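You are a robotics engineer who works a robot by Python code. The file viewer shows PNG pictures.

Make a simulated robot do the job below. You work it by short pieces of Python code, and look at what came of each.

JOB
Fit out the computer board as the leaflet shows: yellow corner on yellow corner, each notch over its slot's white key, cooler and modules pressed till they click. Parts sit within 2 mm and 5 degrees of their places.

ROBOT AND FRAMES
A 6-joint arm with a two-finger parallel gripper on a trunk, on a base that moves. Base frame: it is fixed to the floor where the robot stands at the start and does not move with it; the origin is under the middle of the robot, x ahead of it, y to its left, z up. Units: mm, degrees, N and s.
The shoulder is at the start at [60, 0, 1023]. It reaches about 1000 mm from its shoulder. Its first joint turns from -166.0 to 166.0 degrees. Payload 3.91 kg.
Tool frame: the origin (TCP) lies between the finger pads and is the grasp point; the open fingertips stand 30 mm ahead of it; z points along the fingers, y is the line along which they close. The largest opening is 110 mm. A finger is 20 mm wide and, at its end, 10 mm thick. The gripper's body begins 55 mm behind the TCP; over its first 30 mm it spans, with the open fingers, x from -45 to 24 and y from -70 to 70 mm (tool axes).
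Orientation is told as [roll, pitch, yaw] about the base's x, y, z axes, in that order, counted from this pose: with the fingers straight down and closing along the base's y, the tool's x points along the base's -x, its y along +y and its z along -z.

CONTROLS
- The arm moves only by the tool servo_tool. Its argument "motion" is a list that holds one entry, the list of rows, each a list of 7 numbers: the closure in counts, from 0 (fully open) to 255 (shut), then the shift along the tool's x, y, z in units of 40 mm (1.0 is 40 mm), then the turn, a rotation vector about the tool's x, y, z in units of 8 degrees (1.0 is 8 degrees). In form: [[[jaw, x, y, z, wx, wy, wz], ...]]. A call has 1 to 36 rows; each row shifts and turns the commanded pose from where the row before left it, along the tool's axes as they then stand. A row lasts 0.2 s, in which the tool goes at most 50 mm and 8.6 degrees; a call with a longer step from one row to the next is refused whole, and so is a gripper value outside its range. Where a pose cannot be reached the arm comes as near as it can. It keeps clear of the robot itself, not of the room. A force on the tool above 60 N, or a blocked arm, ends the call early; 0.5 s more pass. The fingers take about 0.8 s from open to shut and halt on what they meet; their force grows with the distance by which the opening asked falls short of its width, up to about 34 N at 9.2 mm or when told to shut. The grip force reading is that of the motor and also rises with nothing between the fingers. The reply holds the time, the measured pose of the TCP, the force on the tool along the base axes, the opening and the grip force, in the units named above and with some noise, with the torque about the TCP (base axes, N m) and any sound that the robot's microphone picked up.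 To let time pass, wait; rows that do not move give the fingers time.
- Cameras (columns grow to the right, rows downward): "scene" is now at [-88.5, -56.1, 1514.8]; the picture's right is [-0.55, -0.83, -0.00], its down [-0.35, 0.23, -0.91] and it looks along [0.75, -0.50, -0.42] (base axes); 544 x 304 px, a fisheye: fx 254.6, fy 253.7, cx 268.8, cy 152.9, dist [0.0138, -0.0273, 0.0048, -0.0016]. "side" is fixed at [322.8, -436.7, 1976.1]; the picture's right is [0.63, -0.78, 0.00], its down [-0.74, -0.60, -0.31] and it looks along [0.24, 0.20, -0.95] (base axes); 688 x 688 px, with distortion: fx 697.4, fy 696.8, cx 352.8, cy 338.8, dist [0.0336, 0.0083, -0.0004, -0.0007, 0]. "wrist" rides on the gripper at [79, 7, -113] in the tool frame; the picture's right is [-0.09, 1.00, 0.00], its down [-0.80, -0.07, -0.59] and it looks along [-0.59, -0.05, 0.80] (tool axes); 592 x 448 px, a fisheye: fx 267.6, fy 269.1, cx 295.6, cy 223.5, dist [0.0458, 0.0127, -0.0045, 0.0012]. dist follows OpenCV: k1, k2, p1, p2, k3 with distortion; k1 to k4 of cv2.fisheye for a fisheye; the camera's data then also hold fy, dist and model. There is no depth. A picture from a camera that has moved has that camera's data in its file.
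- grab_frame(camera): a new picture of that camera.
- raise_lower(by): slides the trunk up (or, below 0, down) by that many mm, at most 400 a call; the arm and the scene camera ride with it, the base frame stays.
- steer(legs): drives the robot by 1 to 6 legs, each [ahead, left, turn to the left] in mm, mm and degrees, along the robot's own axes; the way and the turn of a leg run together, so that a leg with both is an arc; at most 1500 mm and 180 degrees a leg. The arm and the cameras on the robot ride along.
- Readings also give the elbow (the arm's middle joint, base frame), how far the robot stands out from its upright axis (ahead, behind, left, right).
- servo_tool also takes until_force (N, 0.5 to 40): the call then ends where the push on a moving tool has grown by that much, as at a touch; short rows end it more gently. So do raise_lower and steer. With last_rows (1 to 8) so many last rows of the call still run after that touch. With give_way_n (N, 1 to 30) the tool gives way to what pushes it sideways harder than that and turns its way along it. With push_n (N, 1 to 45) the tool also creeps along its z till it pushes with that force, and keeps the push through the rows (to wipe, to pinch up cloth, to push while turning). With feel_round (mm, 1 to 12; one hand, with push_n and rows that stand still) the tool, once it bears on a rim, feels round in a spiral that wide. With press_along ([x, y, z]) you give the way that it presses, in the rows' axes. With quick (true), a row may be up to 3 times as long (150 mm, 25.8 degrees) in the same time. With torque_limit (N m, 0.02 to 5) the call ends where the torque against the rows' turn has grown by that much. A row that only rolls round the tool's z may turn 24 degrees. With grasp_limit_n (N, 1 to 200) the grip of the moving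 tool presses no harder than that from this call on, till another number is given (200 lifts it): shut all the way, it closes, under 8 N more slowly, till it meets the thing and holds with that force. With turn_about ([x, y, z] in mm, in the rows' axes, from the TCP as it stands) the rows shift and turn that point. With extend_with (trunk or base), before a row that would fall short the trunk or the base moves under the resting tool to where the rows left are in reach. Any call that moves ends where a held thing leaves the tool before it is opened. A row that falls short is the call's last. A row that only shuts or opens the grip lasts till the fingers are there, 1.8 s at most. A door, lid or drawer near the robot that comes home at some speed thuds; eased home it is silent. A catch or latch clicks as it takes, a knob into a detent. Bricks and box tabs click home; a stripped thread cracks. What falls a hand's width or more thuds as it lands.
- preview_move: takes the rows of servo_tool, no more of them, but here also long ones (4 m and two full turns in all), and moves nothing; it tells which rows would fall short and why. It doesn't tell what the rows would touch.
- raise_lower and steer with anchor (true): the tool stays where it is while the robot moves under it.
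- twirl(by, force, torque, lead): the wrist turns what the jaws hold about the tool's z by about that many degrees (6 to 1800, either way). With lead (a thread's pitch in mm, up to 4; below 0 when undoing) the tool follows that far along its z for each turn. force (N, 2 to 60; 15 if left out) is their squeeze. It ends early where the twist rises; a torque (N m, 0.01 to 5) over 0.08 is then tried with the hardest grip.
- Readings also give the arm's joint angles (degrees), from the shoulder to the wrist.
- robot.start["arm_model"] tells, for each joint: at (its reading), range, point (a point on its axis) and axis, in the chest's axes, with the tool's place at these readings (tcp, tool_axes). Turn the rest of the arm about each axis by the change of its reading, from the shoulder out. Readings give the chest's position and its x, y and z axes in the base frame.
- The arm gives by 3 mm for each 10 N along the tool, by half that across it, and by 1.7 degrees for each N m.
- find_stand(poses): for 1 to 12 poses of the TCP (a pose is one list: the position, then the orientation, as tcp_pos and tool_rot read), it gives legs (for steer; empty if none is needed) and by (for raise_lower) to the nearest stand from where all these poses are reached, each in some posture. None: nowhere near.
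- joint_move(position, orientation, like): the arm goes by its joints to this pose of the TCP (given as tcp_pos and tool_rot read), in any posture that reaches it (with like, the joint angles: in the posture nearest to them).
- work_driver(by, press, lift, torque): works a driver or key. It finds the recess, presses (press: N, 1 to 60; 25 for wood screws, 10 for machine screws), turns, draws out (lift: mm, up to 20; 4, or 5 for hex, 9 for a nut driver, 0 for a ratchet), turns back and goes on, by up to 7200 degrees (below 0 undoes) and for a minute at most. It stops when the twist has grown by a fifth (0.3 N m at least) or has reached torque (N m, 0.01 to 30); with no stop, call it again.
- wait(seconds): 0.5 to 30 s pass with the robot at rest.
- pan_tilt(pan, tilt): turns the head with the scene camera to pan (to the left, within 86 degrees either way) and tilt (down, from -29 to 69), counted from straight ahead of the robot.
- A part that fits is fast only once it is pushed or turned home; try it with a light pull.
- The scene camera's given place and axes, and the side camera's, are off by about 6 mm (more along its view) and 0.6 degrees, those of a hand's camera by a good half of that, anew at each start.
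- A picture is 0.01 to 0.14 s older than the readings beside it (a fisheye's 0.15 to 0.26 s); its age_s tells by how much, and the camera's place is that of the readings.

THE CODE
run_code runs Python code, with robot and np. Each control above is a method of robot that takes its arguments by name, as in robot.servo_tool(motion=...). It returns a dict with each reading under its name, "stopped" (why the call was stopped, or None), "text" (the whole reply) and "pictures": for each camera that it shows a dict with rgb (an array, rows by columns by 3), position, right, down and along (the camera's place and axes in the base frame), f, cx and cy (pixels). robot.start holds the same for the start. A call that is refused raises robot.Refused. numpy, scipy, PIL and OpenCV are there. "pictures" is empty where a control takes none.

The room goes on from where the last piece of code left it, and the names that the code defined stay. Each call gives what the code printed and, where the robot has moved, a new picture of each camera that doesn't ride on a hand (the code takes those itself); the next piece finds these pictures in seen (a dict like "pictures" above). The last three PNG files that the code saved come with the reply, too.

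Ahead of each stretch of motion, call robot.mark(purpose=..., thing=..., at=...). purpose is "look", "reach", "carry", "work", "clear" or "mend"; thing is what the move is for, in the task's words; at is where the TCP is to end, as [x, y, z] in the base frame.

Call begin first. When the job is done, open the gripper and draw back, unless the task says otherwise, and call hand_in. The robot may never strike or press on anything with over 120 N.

Request:
begin()

```text
The code runs in /workdir/runs/start0.
time: 0.0
tcp_pos: [148.5, -413.5, 1170.2]
tool_rot: [0.1, -0.1, 0.1]
force: [1.0, 0.1, -0.4]
ft_torque: [0.02, 0.03, -0.01]
finger_gap: 110.0
finger_force: 0.0
joint angles: [69.0, 14.7, 0.0, 79.5, 0.0, 85.8, -69.0]
elbow: [82.8, -56.1, 1451.4]
trunk travel left (down, up): [-438.0, 102.0]
robot x, y, heading: [0.3, 0.1, -0.1]
stands out: [280.0, 280.0, 280.0, 483.0]
chest position: [0.3, -0.8, 1022.7]
chest axes: [[1.0, 0.0, 0.0002], [0.0, 1.0, 0.0011], [-0.0002, -0.0011, 1.0]]
head pan, tilt: [-33.7, 24.9]
at 0 s; pictures: scene, side
```

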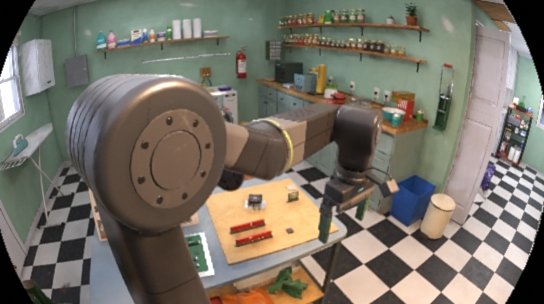

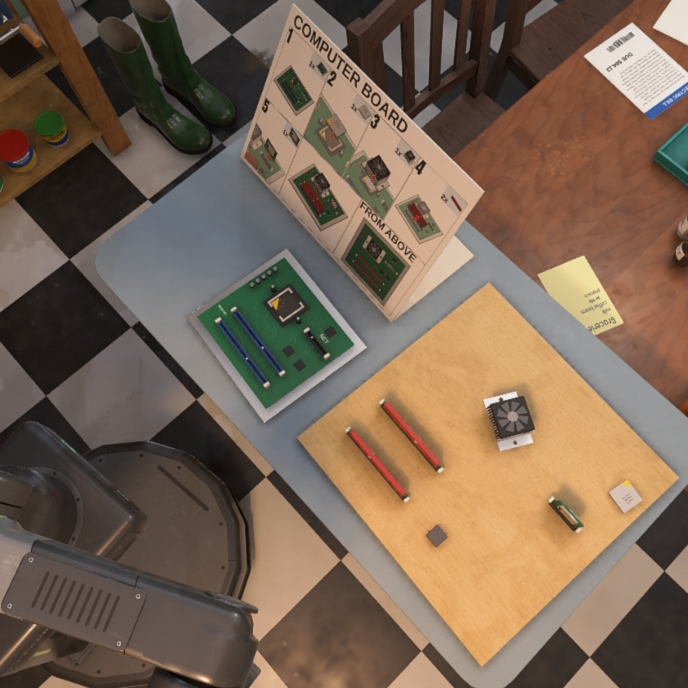

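```python
import cv2, pickle
from PIL import Image
print(robot.start.keys())
print(robot.start['arm_model'])
r=robot.grab_frame(camera='side')
print(r['text'])
side=r['pictures']['side']
print({k:v for k,v in side.items() if k!='rgb'})
def crop(p,x0,y0,x1,y1,s,name):
    im=p['rgb'] if isinstance(p,dict) else p
    c=im[y0:y1,x0:x1].astype(np.uint8)
    c=cv2.resize(c,None,fx=s,fy=s,interpolation=cv2.INTER_CUBIC)
    Image.fromarray(c).save(name)
def avg(cam,n=8):
    ps=[robot.grab_frame(camera=cam)['pictures'][cam] for _ in range(n)]
    p=dict(ps[-1]); p['rgb']=np.clip(np.mean([q['rgb'].astype(float) for q in ps],0)+.5,0,255).astype(np.uint8)
    for k in ('position','right','down','along'): p[k]=np.mean([q[k] for q in ps],0)
    return p
side=avg('side')
crop(side,230,0,500,330,4,'leaf.png')
crop(side,180,240,380,430,5,'board.png')
w=robot.grab_frame(camera='wrist')['pictures']['wrist']
print({k:v for k,v in w.items() if k!='rgb'})
crop(w,0,0,592,448,2,'w.png')
```

```text
dict_keys(['stopped', 'text', 'time', 'tcp_pos', 'tool_rot', 'force', 'ft_torque', 'finger_gap', 'finger_force', 'joint angles', 'elbow', 'trunk travel left (down, up)', 'robot x, y, heading', 'stands out', 'chest position', 'chest axes', 'head pan, tilt', 'pictures', 'arm_model'])
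{'at': [69.0, 14.71, 0.0, 79.47, 0.0, 85.82, -69.0], 'range': [[-164.0, 164.0], [-84.0, 118.0], [0.0, 0.0], [2.0, 152.0], [-164.0, 164.0], [-115.0, 115.0], [-172.0, 172.0]], 'point': [[60.2, 0.9, -179.9], [60.2, 1.1, 0.1], [72.0, -29.3, 124.9], [82.1, -55.2, 428.8], [121.9, -159.1, 370.6], [148.7, -410.4, 353.0], [148.6, -410.5, 283.0]], 'axis': [[-0.0002, -0.0011, -1.0], [0.9336, 0.3584, -0.0006], [0.0, 0.0, 0.0], [0.9336, 0.3584, -0.0006], [0.3574, -0.9312, -0.072], [0.9336, 0.3584, -0.0007], [-0.0002, -0.0012, -1.0]], 'slides': [False, False, False, False, False, False, False], 'tcp': [148.6, -410.6, 148.0], 'tool_axes': [[-1.0, -0.0001, 0.0002], [-0.0001, 1.0, -0.0012], [-0.0002, -0.0012, -1.0]]}
taken
{'position': array([ 322.8, -436.7, 1976.1]), 'right': array([ 0.6287, -0.7776,  0.    ]), 'down': array([-0.7391, -0.5976, -0.3107]), 'along': array([ 0.2416,  0.1954, -0.9505]), 'f': 697.4, 'cx': 352.8, 'cy': 338.8, 'fy': 696.8, 'dist': array([ 0.0336,  0.0083, -0.0004, -0.0007,  0.    ]), 'model': 'radial', 'age_s': 0.064}
{'position': array([  70.4, -406.9, 1283.6]), 'right': array([8.780e-02, 9.961e-01, 6.000e-04]), 'down': array([ 0.8015, -0.071 ,  0.5938]), 'along': array([ 0.5916, -0.0516, -0.8046]), 'f': 267.6, 'cx': 295.6, 'cy': 223.5, 'fy': 269.1, 'dist': array([ 0.0458,  0.0127, -0.0045,  0.0012]), 'model': 'fisheye', 'age_s': 0.19}
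at 0 s; pictures: leaf.png, board.png, w.png
```

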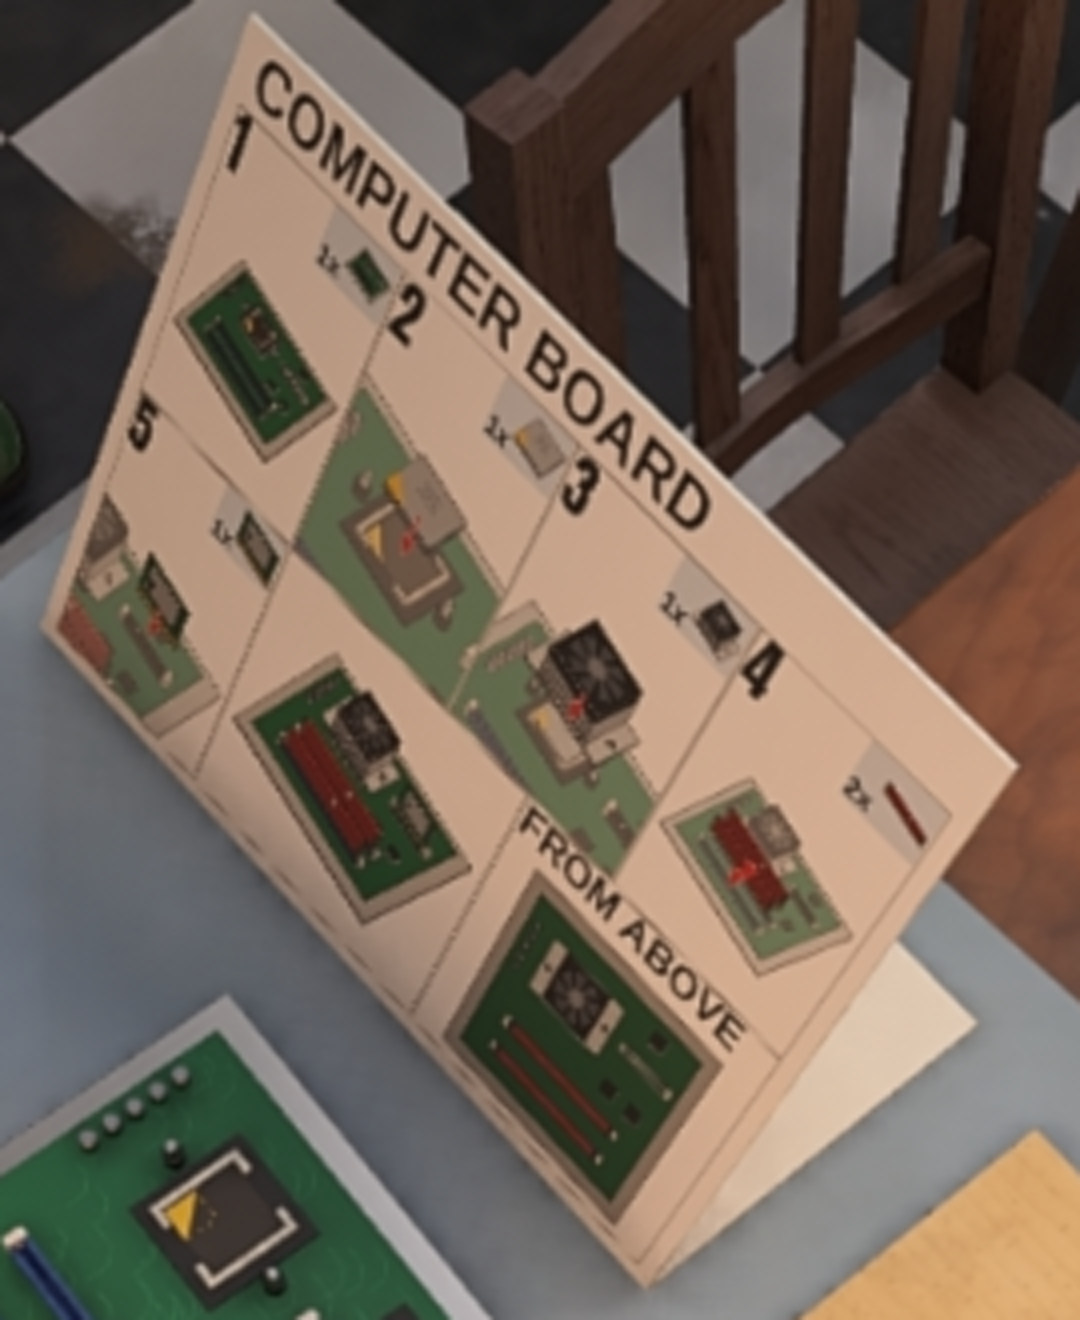

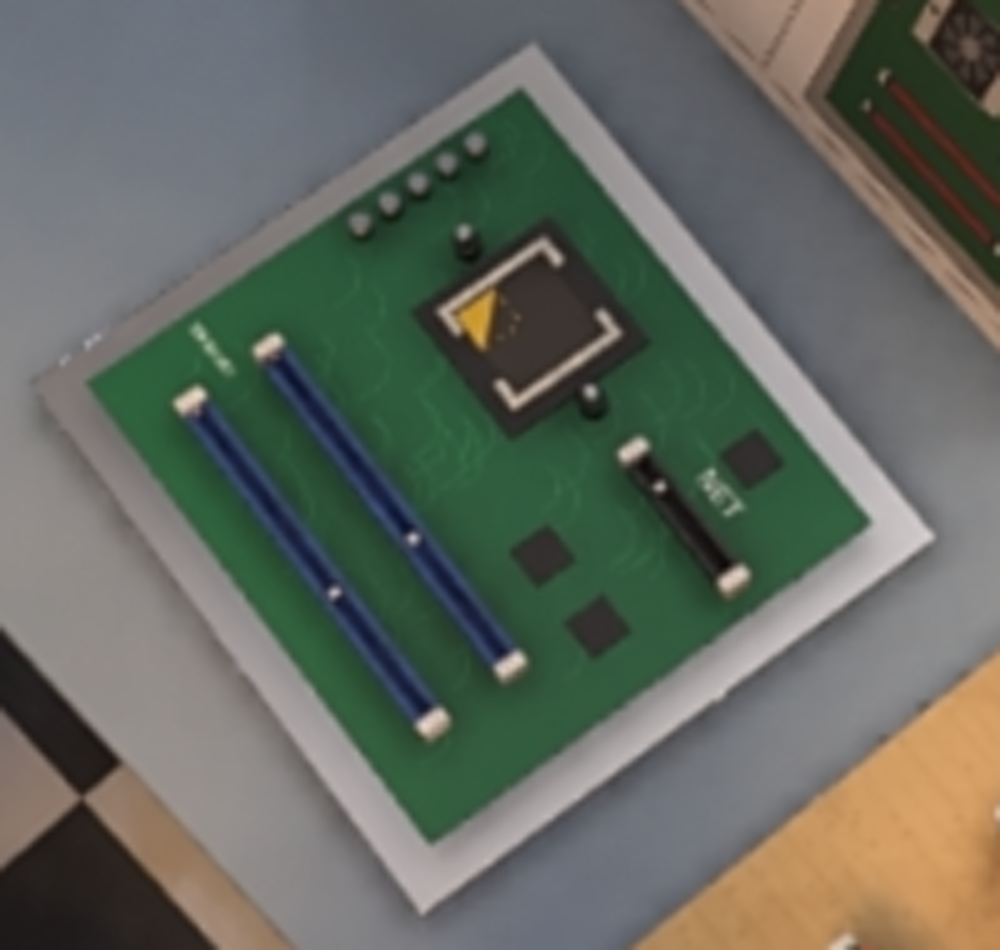

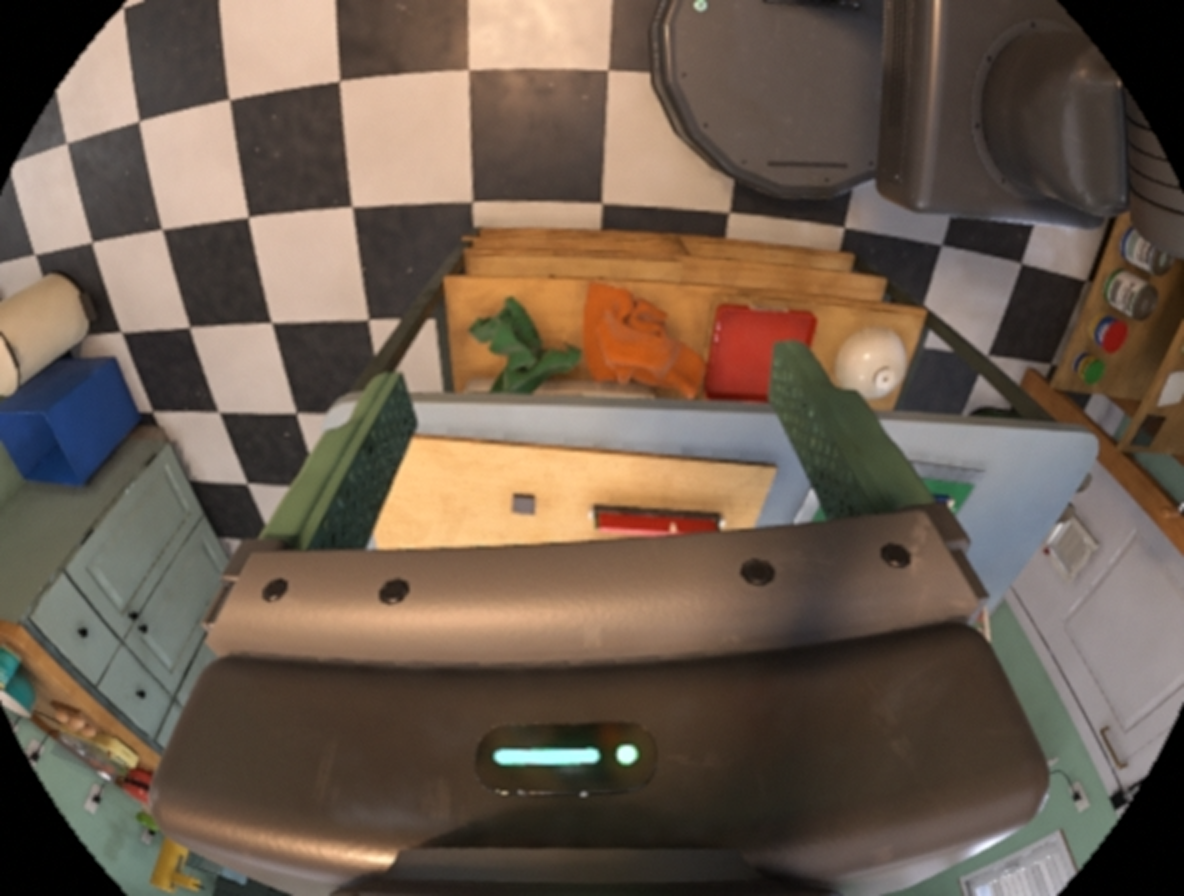

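```python
from scipy.spatial.transform import Rotation as Rot
from scipy.optimize import least_squares
def Kof(p): return np.array([[p['f'],0,p['cx']],[0,p['fy'],p['cy']],[0,0,1.]])
def Rof(p):
    M=np.array([p['right'],p['down'],p['along']],float).T
    u,s,vt=np.linalg.svd(M); return u@vt
def ray(p,uv):
    uv=np.array(uv,float).reshape(-1,1,2)
    if p['model']=='fisheye': n=cv2.fisheye.undistortPoints(uv,Kof(p),np.array(p['dist'],float))
    else: n=cv2.undistortPoints(uv,Kof(p),np.array(p['dist'],float))
    n=n.reshape(-1,2); d=np.c_[n,np.ones(len(n))]@Rof(p).T
    return d/np.linalg.norm(d,axis=1)[:,None]
def proj(p,X):
    X=np.array(X,float).reshape(-1,3); c=(X-p['position'])@Rof(p)
    k=p['dist']
    if p['model']=='fisheye':
        r=np.hypot(c[:,0],c[:,1])+1e-12; t=np.arctan2(r,c[:,2])
        td=t*(1+k[0]*t**2+k[1]*t**4+k[2]*t**6+k[3]*t**8)
        x=td*c[:,0]/r;y=td*c[:,1]/r
    else:
        a=c[:,0]/c[:,2];b=c[:,1]/c[:,2];r2=a*a+b*b
        s=1+k[0]*r2+k[1]*r2**2+k[4]*r2**3
        x=a*s+2*k[2]*a*b+k[3]*(r2+2*a*a); y=b*s+k[2]*(r2+2*b*b)+2*k[3]*a*b
    return np.c_[p['f']*x+p['cx'],p['fy']*y+p['cy']]
def onz(p,uv,z):
    d=ray(p,uv); o=np.array(p['position']); return o+d*((z-o[2])/d[:,2])[:,None]
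def tri(obs):
    A=np.zeros((3,3));b=np.zeros(3)
    for p,uv in obs:
        d=ray(p,uv)[0];M=np.eye(3)-np.outer(d,d);A+=M;b+=M@p['position']
    X=np.linalg.solve(A,b)
    return X,[np.round(proj(p,X)[0]-uv,1) for p,uv in obs]
def zoom(p,x0,y0,x1,y1,s,name,step=10,marks=None,lines=None,gam=1):
    im=p['rgb'];c=cv2.resize(im[y0:y1,x0:x1].astype(np.uint8),None,fx=s,fy=s,interpolation=cv2.INTER_CUBIC).copy()
    if gam!=1: c=(255*(c/255.)**gam).astype(np.uint8)
    for x in range((x0//step+1)*step,x1,step):
        X=int((x-x0+.5)*s);cv2.line(c,(X,0),(X,8),(0,255,255),1);cv2.putText(c,str(x),(X-12,20),0,.4,(0,255,255),1)
    for y in range((y0//step+1)*step,y1,step):
        Y=int((y-y0+.5)*s);cv2.line(c,(0,Y),(8,Y),(0,255,255),1);cv2.putText(c,str(y),(10,Y+4),0,.4,(0,255,255),1)
    if marks is not None:
        for u,v in marks: cv2.circle(c,(int((u-x0+.5)*s),int((v-y0+.5)*s)),3,(255,0,255),1)
    if lines is not None:
        for L in lines:
            pts=((np.array(L)-[x0,y0]+.5)*s*16).astype(np.int32)
            cv2.polylines(c,[pts],False,(255,0,255),1,cv2.LINE_AA,4)
    Image.fromarray(c).save(name)
np.set_printoptions(precision=2,suppress=True,linewidth=150)
scene=avg('scene'); w0=avg('wrist')
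side0=side;scene0=scene
zoom(scene,180,170,350,290,7,'a.png')
zoom(side,470,380,660,550,6,'b.png')
zoom(side,330,385,470,560,6,'c.png')
```

```text
at 0 s; pictures: a.png, b.png, c.png
```

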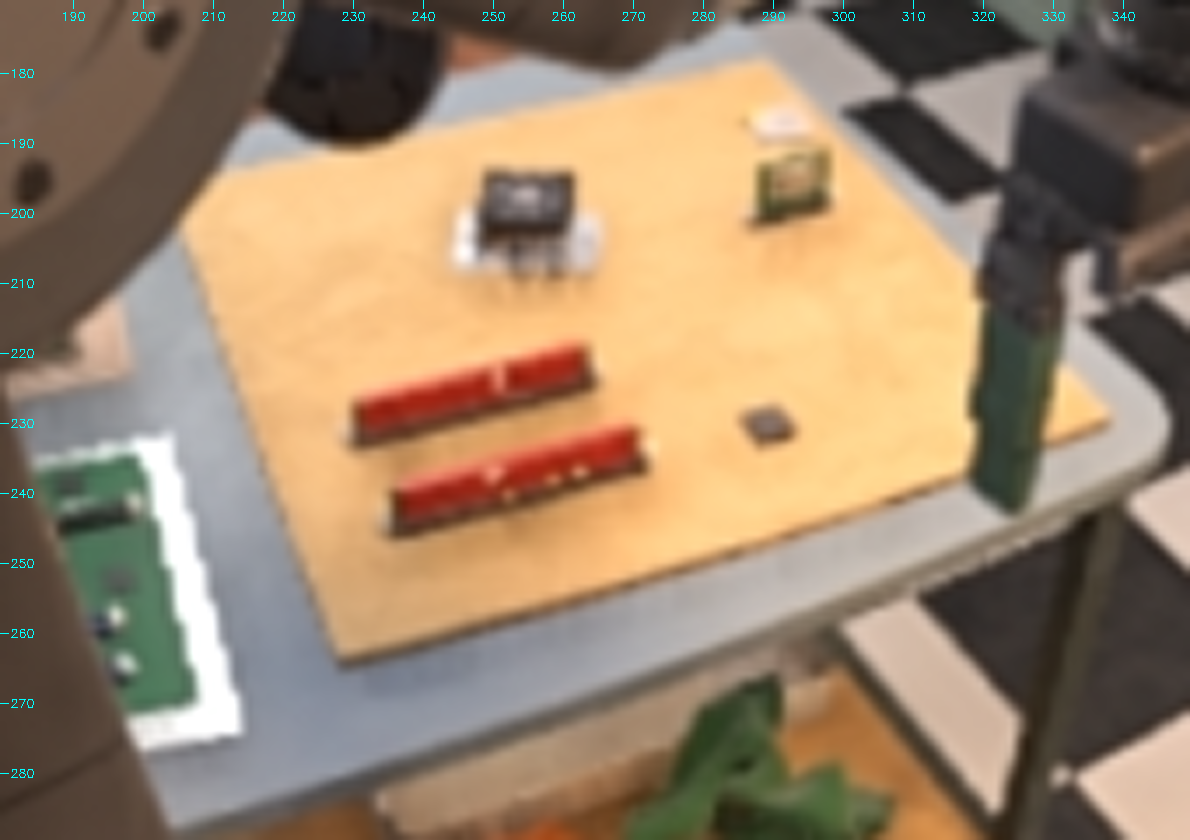

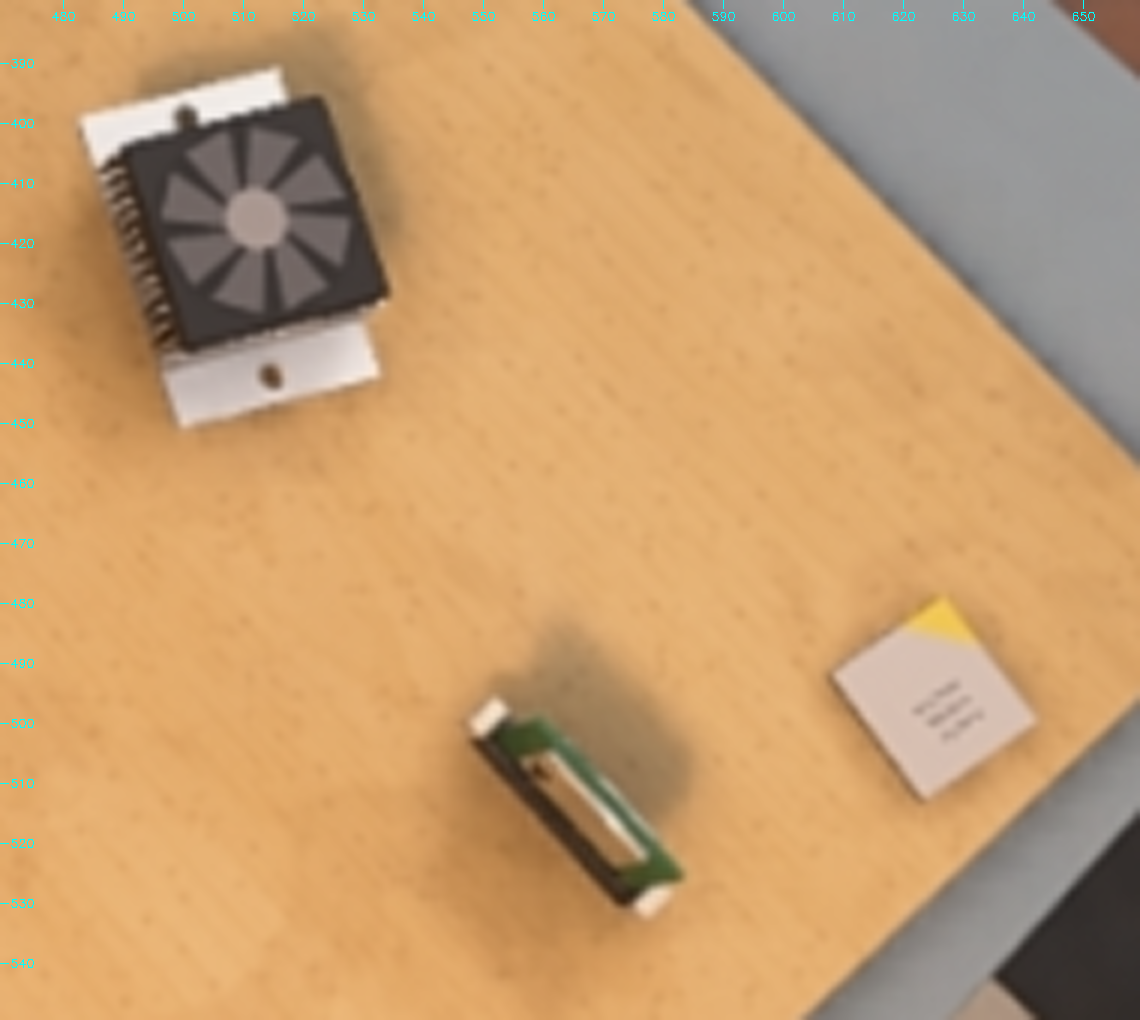

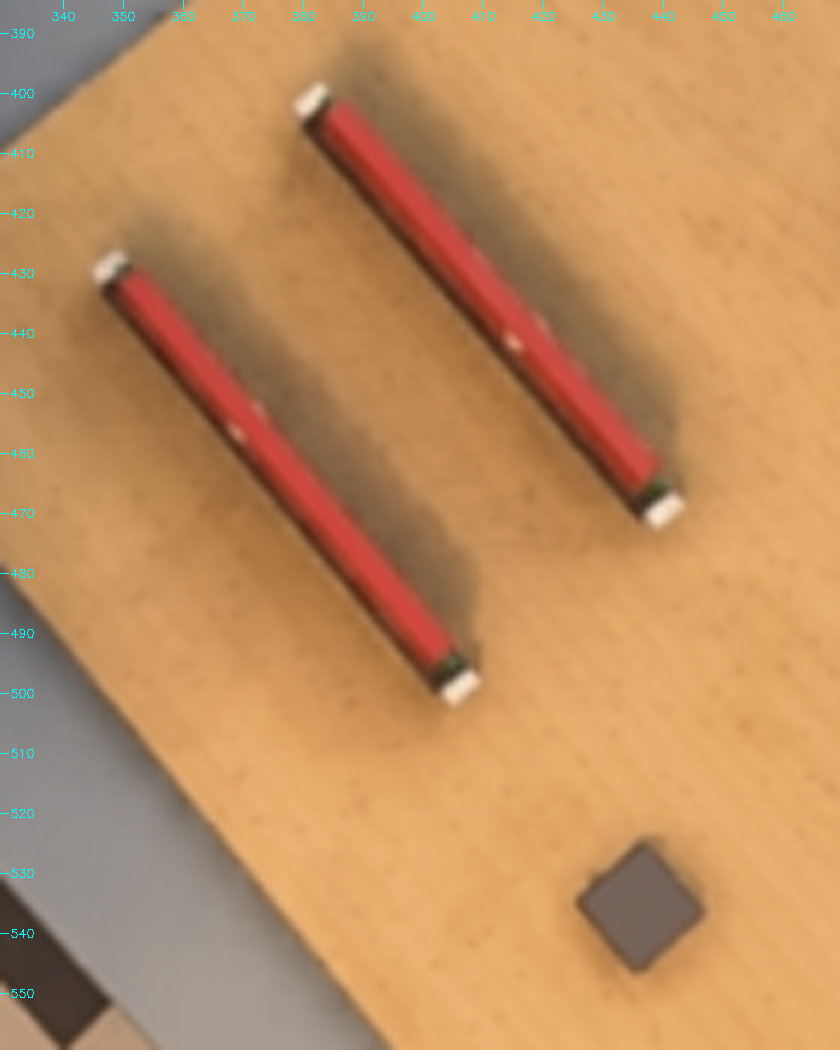

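```python
print(tri([(side,(298,438)),(scene,(227.7,263.7)),(w0,(388,232.5))]))
print(tri([(side,(482,666)),(scene,(338,229.7)),(w0,(207,218))]))
print(tri([(side,(679,478)),(scene,(289,178))]))
print(tri([(side,(436.3,535.7)),(scene,(289.3,230)),(w0,(261.5,251.7))]))
print(tri([(side,(366.5,347)),(scene,(203.5,231.5))]))
print(tri([(side,(264.3,422)),(scene,(214,274.5))]))
print(tri([(side,(512,416)),(scene,(255,198))]))
print(tri([(side,(625.5,496)),(scene,(291,187))]))
def rect(p,x0,x1,y0,y1,z,s,name=None,step=20,lines=None,marks=None,gam=1):
    # top view: up = +x, left=+y
    xs=np.arange(x1,x0,-1/s);ys=np.arange(y1,y0,-1/s)
    X,Y=np.meshgrid(xs,ys,indexing='ij')
    uv=proj(p,np.c_[X.ravel(),Y.ravel(),np.full(X.size,z)]).reshape(X.shape+(2,)).astype(np.float32)
    c=cv2.remap(p['rgb'],uv[...,0],uv[...,1],cv2.INTER_CUBIC)
    if gam!=1: c=(255*(c/255.)**gam).astype(np.uint8)
    if step:
        for x in range(int(x0//step+1)*step,int(x1),step):
            r=int((x1-x)*s);cv2.line(c,(0,r),(8,r),(0,255,255),1);cv2.putText(c,str(x),(10,r+4),0,.4,(0,255,255),1)
        for y in range(int(y0//step+1)*step,int(y1),step):
            r=int((y1-y)*s);cv2.line(c,(r,0),(r,8),(0,255,255),1);cv2.putText(c,str(y),(r-14,20),0,.4,(0,255,255),1)
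    if name: Image.fromarray(c).save(name)
    return c
src=np.float32([[293,3],[484,191],[392,321],[241,157]])
H=cv2.getPerspectiveTransform(src,np.float32([[0,0],[1300,0],[1300,950],[0,950]]))
Image.fromarray(cv2.warpPerspective(side['rgb'],H,(1300,950),flags=cv2.INTER_CUBIC)).save('a.png')
```

```text
(array([ 421.68, -244.91,  871.  ]), [array([ 0.2, -1.6]), array([1.8, 2.1]), array([0.8, 3.2])])
(array([ 340.54, -637.51,  879.36]), [array([-12.6, -15.4]), array([-2. ,  1.8]), array([-17.4,   1.8])])
(array([ 746.98, -739.33,  878.41]), [array([-1.5, -4.6]), array([1.4, 0.1])])
(array([ 440.29, -506.01,  878.96]), [array([ 1. , -1.7]), array([2.1, 1.3]), array([2. , 2.5])])
(array([ 605.86, -235.22,  881.78]), [array([-0.7, -1.9]), array([0.9, 0.2])])
(array([ 406.26, -186.64,  877.62]), [array([-0.5, -1.6]), array([0.9, 0.1])])
(array([ 652.3 , -485.5 ,  913.04]), [array([-0.7, -2.3]), array([0.9, 0.1])])
(array([ 669.43, -689.74,  884.7 ]), [array([-1.2, -4.1]), array([1.3, 0.1])])
at 0 s; pictures: a.png
```

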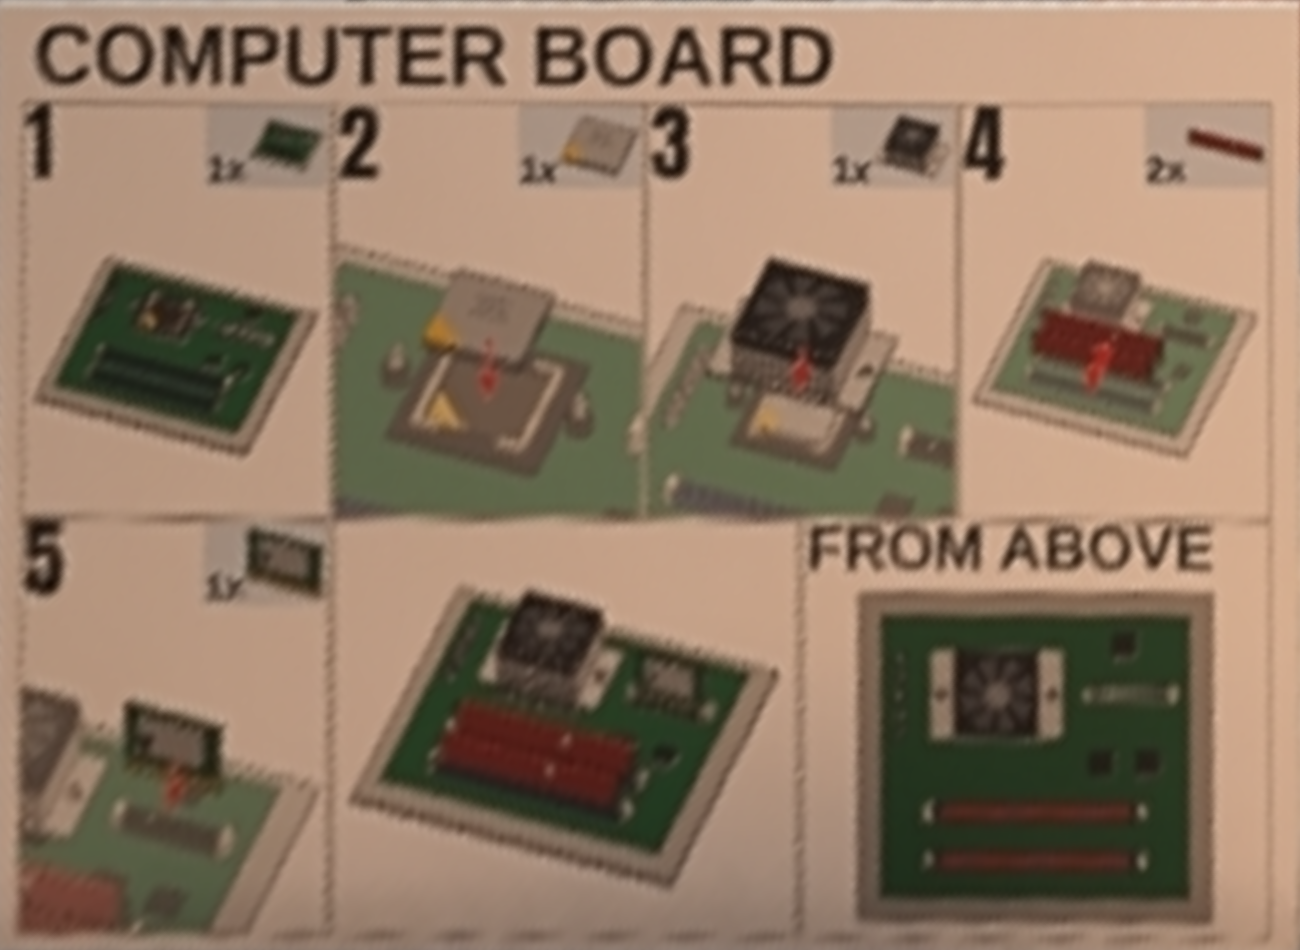

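```python
rect(side,330,800,-780,60,878,1.6,'a.png',step=50)
rect(side,390,650,-250,40,884,4,'b.png')
zoom(side,540,485,595,540,16,'c.png',step=5)
print(onz(side,[(392,321),(241,157),(473,255)],870))
for z in (1050,1100,1130,1150): print(onz(side,[(293,3),(484,191)],z))
```

```text
[[ 669.95 -240.81  870.  ]
 [ 746.73  167.22  870.  ]
 [ 854.06 -275.28  870.  ]]
[[ 947.75  194.58 1050.  ]
 [ 862.85 -252.65 1050.  ]]
[[ 914.01  160.49 1100.  ]
 [ 833.69 -262.59 1100.  ]]
[[ 893.76  140.04 1130.  ]
 [ 816.2  -268.55 1130.  ]]
[[ 880.27  126.41 1150.  ]
 [ 804.54 -272.53 1150.  ]]
at 0 s; pictures: a.png, b.png, c.png
```

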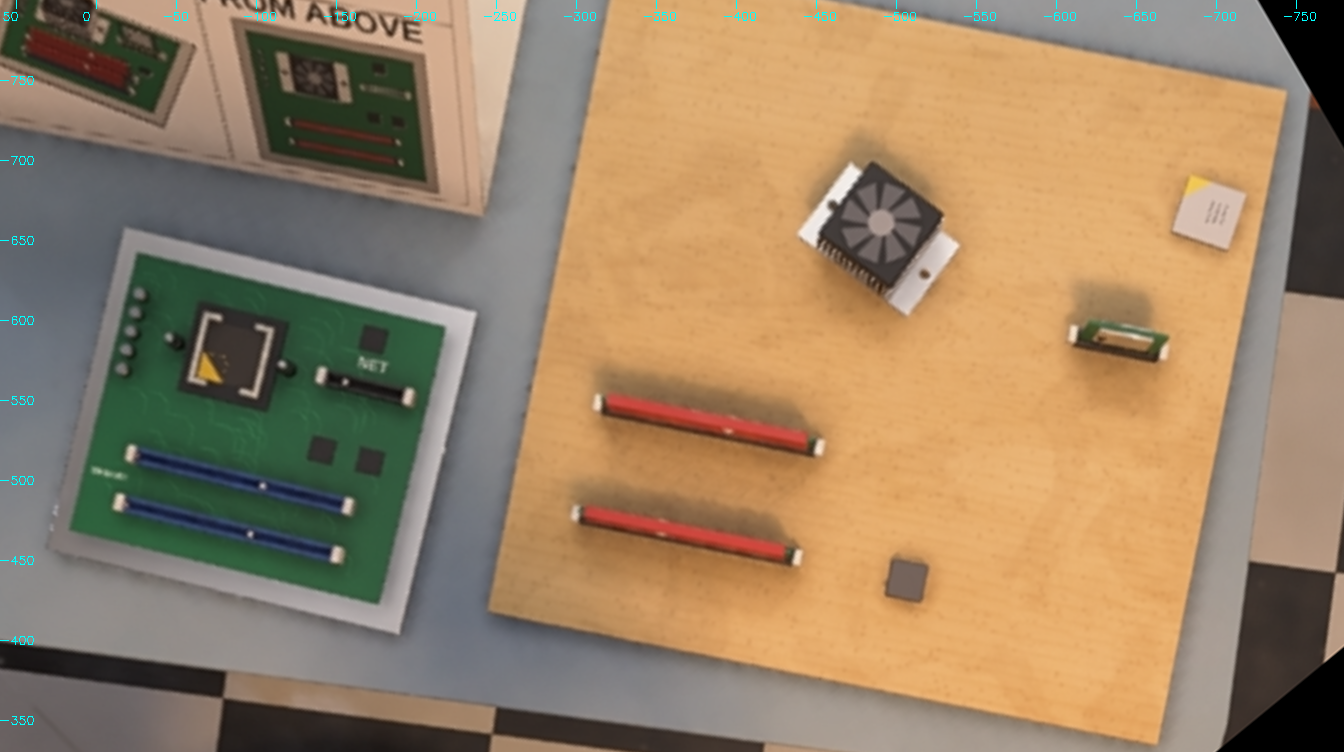

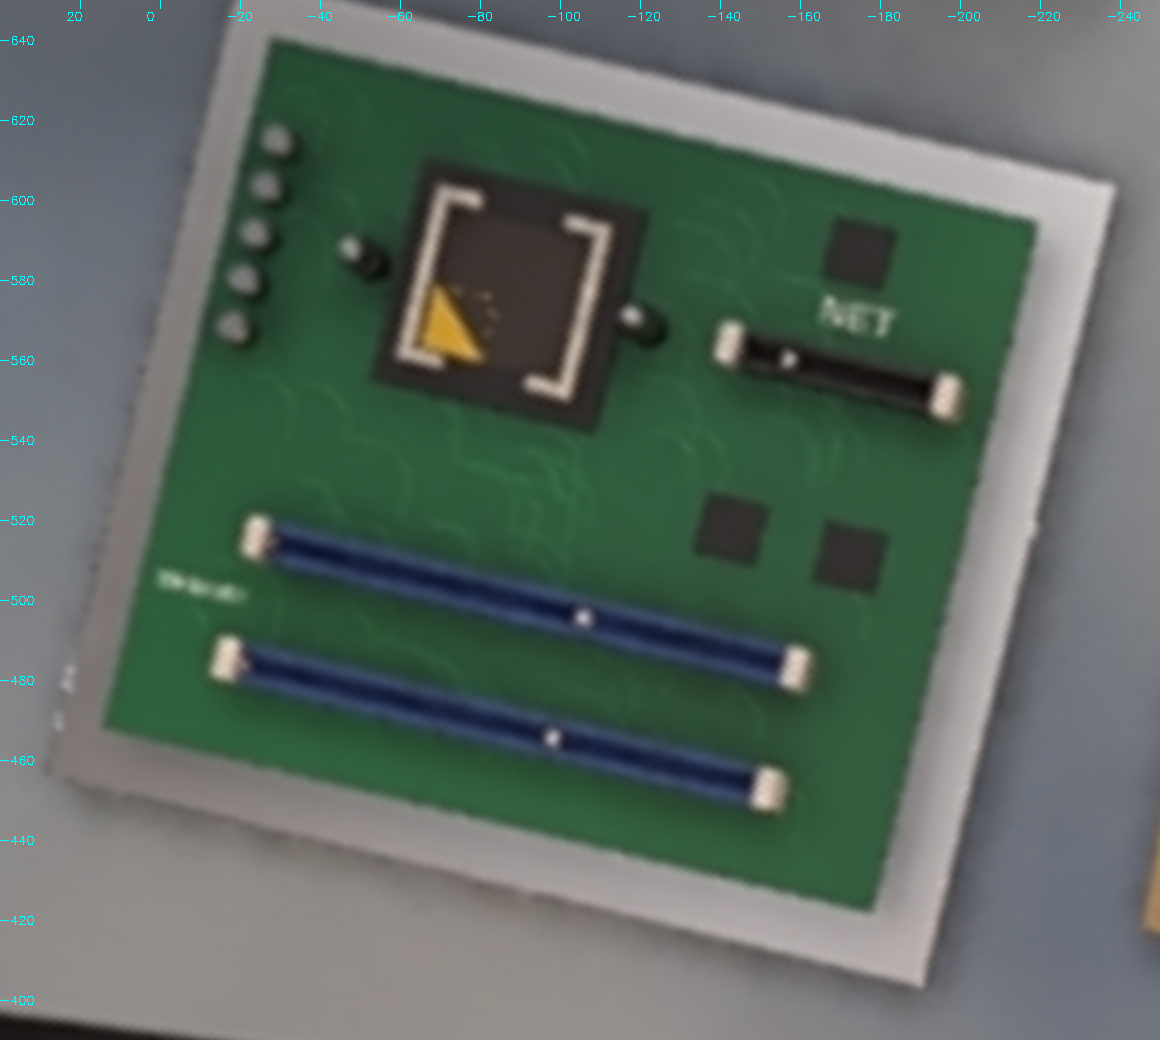

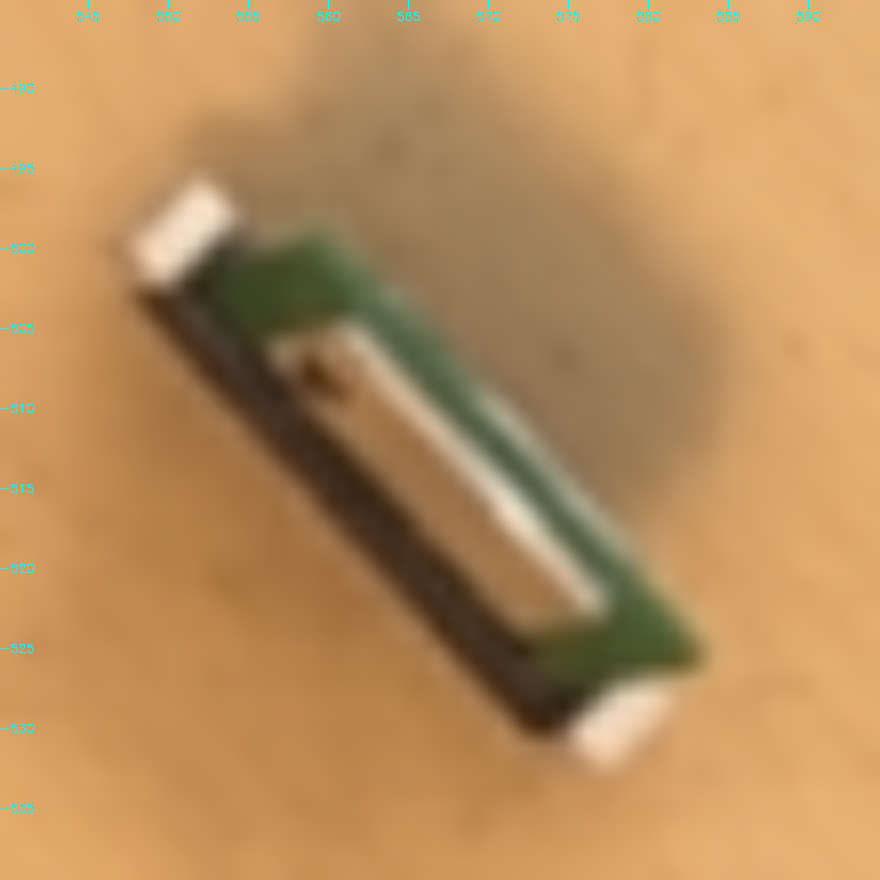

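```python
poses=[[667,-695,905,0,0,-17],[667,-695,1020,0,0,-17],[577,-87,915,0,0,76.7],[652,-488,930,0,0,53],[535,-383,920,0,0,78.7],[466,-368,920,0,0,-101.3],[468,-85,920,0,0,76.7],[587,-638,920,0,0,79],[558,-170,920,0,0,76.7]]
print(robot.find_stand(poses=poses)['text'])
for z in (0,150,350,550): print(z,onz(w0,[(238,115),(330,117),(222,138),(460,153)],z).tolist())
print(onz(w0,[(70,210),(100,230)],0))
```

```text
legs: [[75.0, -375.0, 0.0]]
by: 0.0
0 [[346.2418302851223, -708.9206409137391, 0.0], [399.44981586012926, -269.36388391282526, 0.0], [451.3944181050062, -811.7087082765956, 0.0], [609.3211931517383, 470.6017914479058, 0.0]]
150 [[314.0072754839628, -673.6268608131932, 150.0], [360.9974378770977, -285.43619414426513, 150.0], [406.8718544436234, -764.403234420652, 150.0], [546.3434906176462, 368.0579548031678, 150.0]]
350 [[271.0278690824168, -626.5684873457985, 350.0], [309.72760056638884, -306.8659411195183, 350.0], [347.5084362284464, -701.3292692793937, 350.0], [462.3732205721899, 231.33283927685028, 350.0]]
550 [[228.04846268087078, -579.5101138784038, 550.0], [258.45776325568005, -328.29568809477144, 550.0], [288.14501801326935, -638.2553041381354, 550.0], [378.4029505267336, 94.60772375053273, 550.0]]
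[[  752.43 -2088.74     0.  ]
 [  947.54 -1895.75     0.  ]]
at 0 s; pictures: scene, side
```

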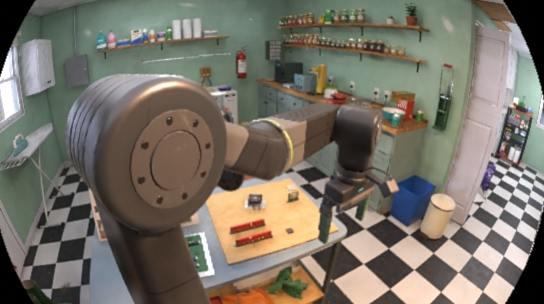

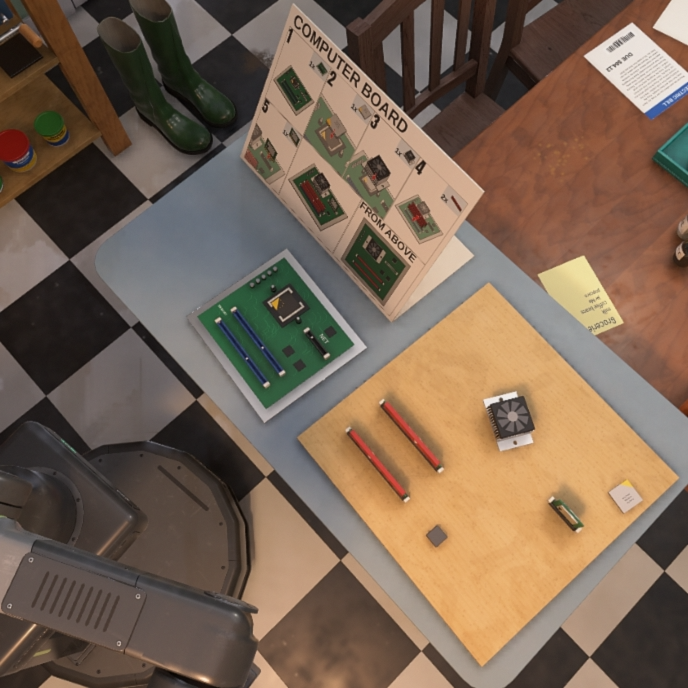

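```python
robot.mark(purpose='reach',thing='processor',at=[148,-773,1170])
r=robot.steer(legs=[[0,-360,0]]);print(r['text']);S=r
R0=np.diag([-1.,1,-1])
def Rt(rpy): return Rot.from_euler('xyz',rpy,degrees=True).as_matrix()@R0
def jawc(g): return float(np.clip(255*(1-g/110),0,255))
def plan(p0,rpy0,pts,rpy1,j0,j1,vmax=42,wmax=7.5,n=None,blend=40,turn=(0,1)):
    P=[np.array(p0,float)]+[np.array(p,float) for p in pts]
    path=[P[0]]
    for i in range(1,len(P)-1):
        a,b,c=P[i-1],P[i],P[i+1]
        la,lc=np.linalg.norm(b-a),np.linalg.norm(c-b)
        s=b+(a-b)/la*min(blend,la*.5);e=b+(c-b)/lc*min(blend,lc*.5)
        for t in np.linspace(0,1,15): path.append((1-t)**2*s+2*t*(1-t)*b+t*t*e)
    path.append(P[-1]);path=np.array(path)
    L=np.r_[0,np.cumsum(np.linalg.norm(np.diff(path,axis=0),axis=1))]
    rpy0=np.array(rpy0,float);rpy1=np.array(rpy1,float)
    if n is None: n=int(max(2,np.ceil(1.5*L[-1]/vmax),np.ceil(1.5*abs(rpy1-rpy0).max()/wmax/(turn[1]-turn[0]))))
    rows=[];pp=P[0];Rp=Rt(rpy0)
    for k in range(1,n+1):
        t=k/n;s=t*t*(3-2*t)
        p=np.array([np.interp(s*L[-1],L,path[:,i]) for i in range(3)])
        q=np.clip((s-turn[0])/(turn[1]-turn[0]),0,1)
        R=Rt(rpy0+(rpy1-rpy0)*q)
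        rows.append([float(j0+(j1-j0)*min(1,t*1.5))]+list(map(float,Rp.T@(p-pp)/40))+list(map(float,Rot.from_matrix(Rp.T@R).as_rotvec(degrees=True)/8)))
        pp=p;Rp=R
    return rows
rows=plan(S['tcp_pos'],S['tool_rot'],[[600,-695,1030],[667,-695,905]],[0,0,-17],0,100)
print(len(rows),robot.preview_move(motion=[rows])['text'])
print(robot.grab_frame(camera='wrist').keys())
```

```text
time: 2.6
tcp_pos: [153.6, -775.6, 1170.2]
tool_rot: [0.0, 0.0, 0.4]
force: [-0.8, 0.0, 0.1]
ft_torque: [0.04, 0.02, 0.02]
finger_gap: 110.0
finger_force: 0.1
joint angles: [69.0, 14.8, 0.0, 79.4, 0.0, 85.9, -69.0]
elbow: [85.3, -417.4, 1451.1]
trunk travel left (down, up): [-438.0, 102.0]
robot x, y, heading: [-0.9, -363.3, 0.5]
stands out: [280.0, 280.0, 280.0, 484.0]
chest position: [0.6, -362.4, 1023.5]
chest axes: [[1.0, 0.0062, 0.0002], [-0.0062, 1.0, 0.0013], [-0.0002, -0.0013, 1.0]]
head pan, tilt: [-33.7, 24.9]
22 every row is in reach
dict_keys(['stopped', 'text', 'taken', 'pictures'])
at 3 s; pictures: scene, side
```

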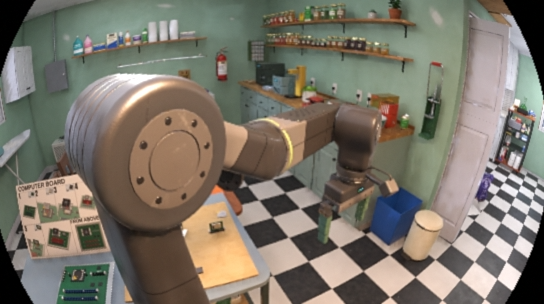

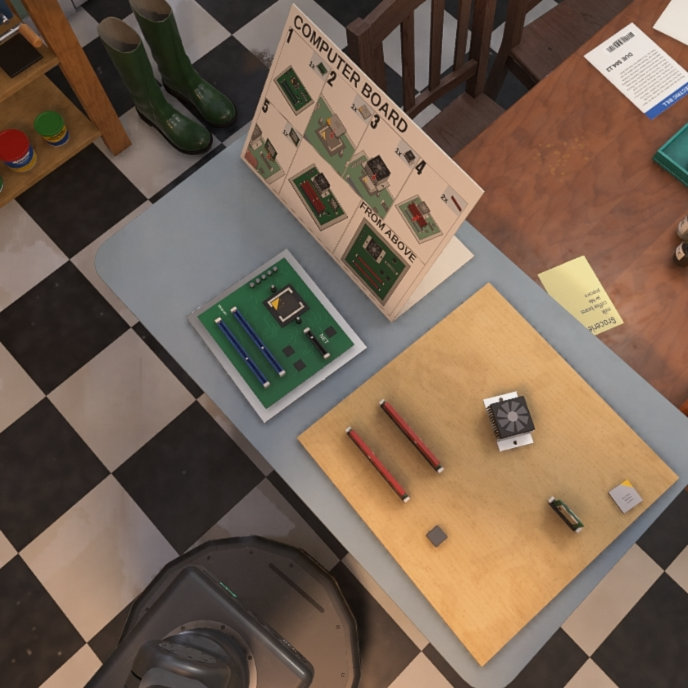

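```python
J=0.
def show(r):
    print({k:r.get(k) for k in ('time','stopped','tcp_pos','tool_rot','force','ft_torque','finger_gap','finger_force')})
    std=('time','tcp_pos','tool_rot','force:','ft_torque','finger_gap','finger_force','elbow','trunk travel','robot x','stands out','chest','head pan')
    for l in r['text'].split('\n'):
        if not l.startswith(std): print('   ',l)
def go(pts,yaw,gap=None,jaw=None,rp=(0,0),kw={},**k):
    global S,J
    j1=J if gap is None and jaw is None else (jaw if jaw is not None else jawc(gap))
    rows=plan(S['tcp_pos'],S['tool_rot'],pts,[rp[0],rp[1],yaw],J,j1,**k)
    r=robot.servo_tool(motion=[rows],**kw);S=r;J=j1;show(r);return r
W={}
def snap(name,n=8):
    robot.grab_frame(camera='wrist')
    p=avg('wrist',n);p['tcp']=np.array(S['tcp_pos']);p['rot']=np.array(S['tool_rot']);p['gap']=S['finger_gap'];W[name]=p
    return p
robot.mark(purpose='reach',thing='processor',at=[667,-695,908])
r=go([[590,-705,1030]],-17,gap=62)
print(r['pictures'].keys())
p=snap('c1')
zoom(p,0,0,592,448,2,'a.png',step=50)
for i in range(5):
    q=robot.grab_frame(camera='wrist')['pictures']['wrist'];print(q['position'],q['along']*1000,q['right']*1000,q['age_s'])
print(Rt(p['rot']).T@(p['position']-p['tcp']))
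```

```text
{'time': 7.2, 'stopped': None, 'tcp_pos': [588.0, -704.5, 1031.1], 'tool_rot': [0.2, 0.1, -16.9], 'force': [0.3, 0.3, -0.3], 'ft_torque': [-0.01, 0.01, -0.01], 'finger_gap': 62.9, 'finger_force': 0.0}
    joint angles: [27.3, 46.8, 0.0, 54.1, 0.1, 79.1, -10.0]
    joints allow a turn about the tool's z of: [180.0, -160.0]
dict_keys([])
[ 514.7 -673.3 1143.2] [ 550.1 -220.8 -805.5] [376.6 926.4   3.2] 0.193
[ 514.7 -673.3 1143.2] [ 550.1 -220.8 -805.5] [376.6 926.4   3.2] 0.193
[ 514.7 -673.3 1143.2] [ 550.1 -220.8 -805.5] [376.6 926.4   3.2] 0.193
[ 514.7 -673.3 1143.2] [ 550.1 -220.8 -805.5] [376.6 926.4   3.2] 0.193
[ 514.7 -673.3 1143.2] [ 550.1 -220.8 -805.5] [376.6 926.4   3.2] 0.193
[  79.4     8.93 -111.93]
at 7 s; pictures: scene, side, a.png
```

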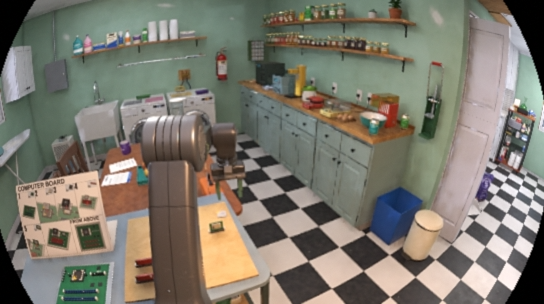

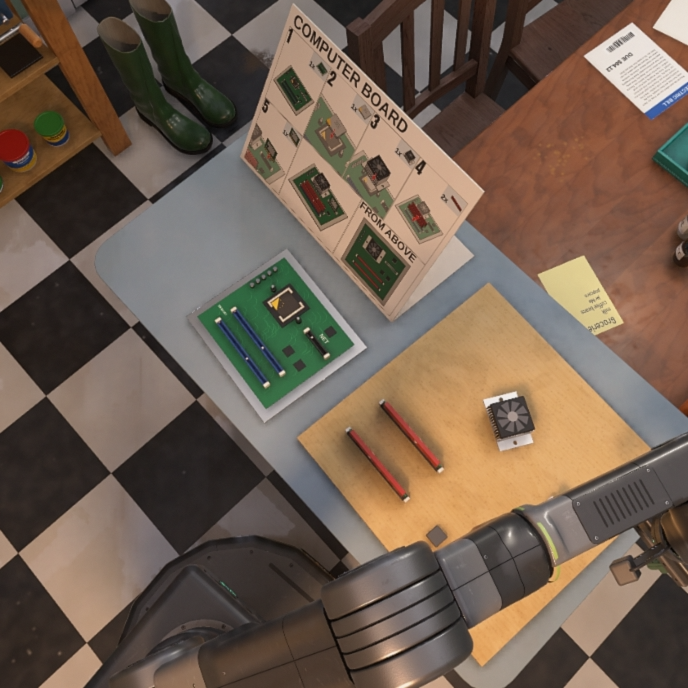

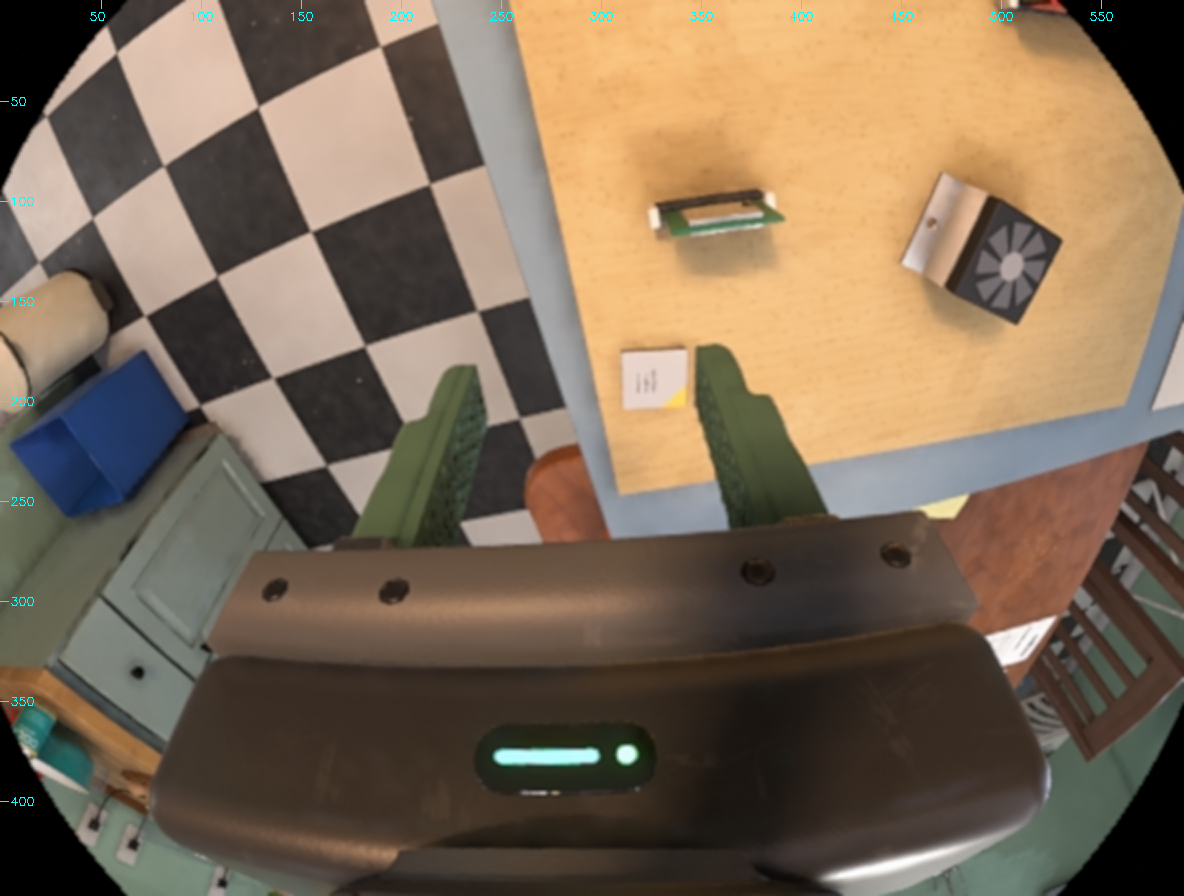

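```python
zoom(p,295,160,365,220,16,'a.png',step=5)
zoom(p,440,75,545,170,10,'b.png',step=10)
zoom(p,310,80,405,130,12,'c.png',step=10)
```

```text
at 7 s; pictures: a.png, b.png, c.png
```

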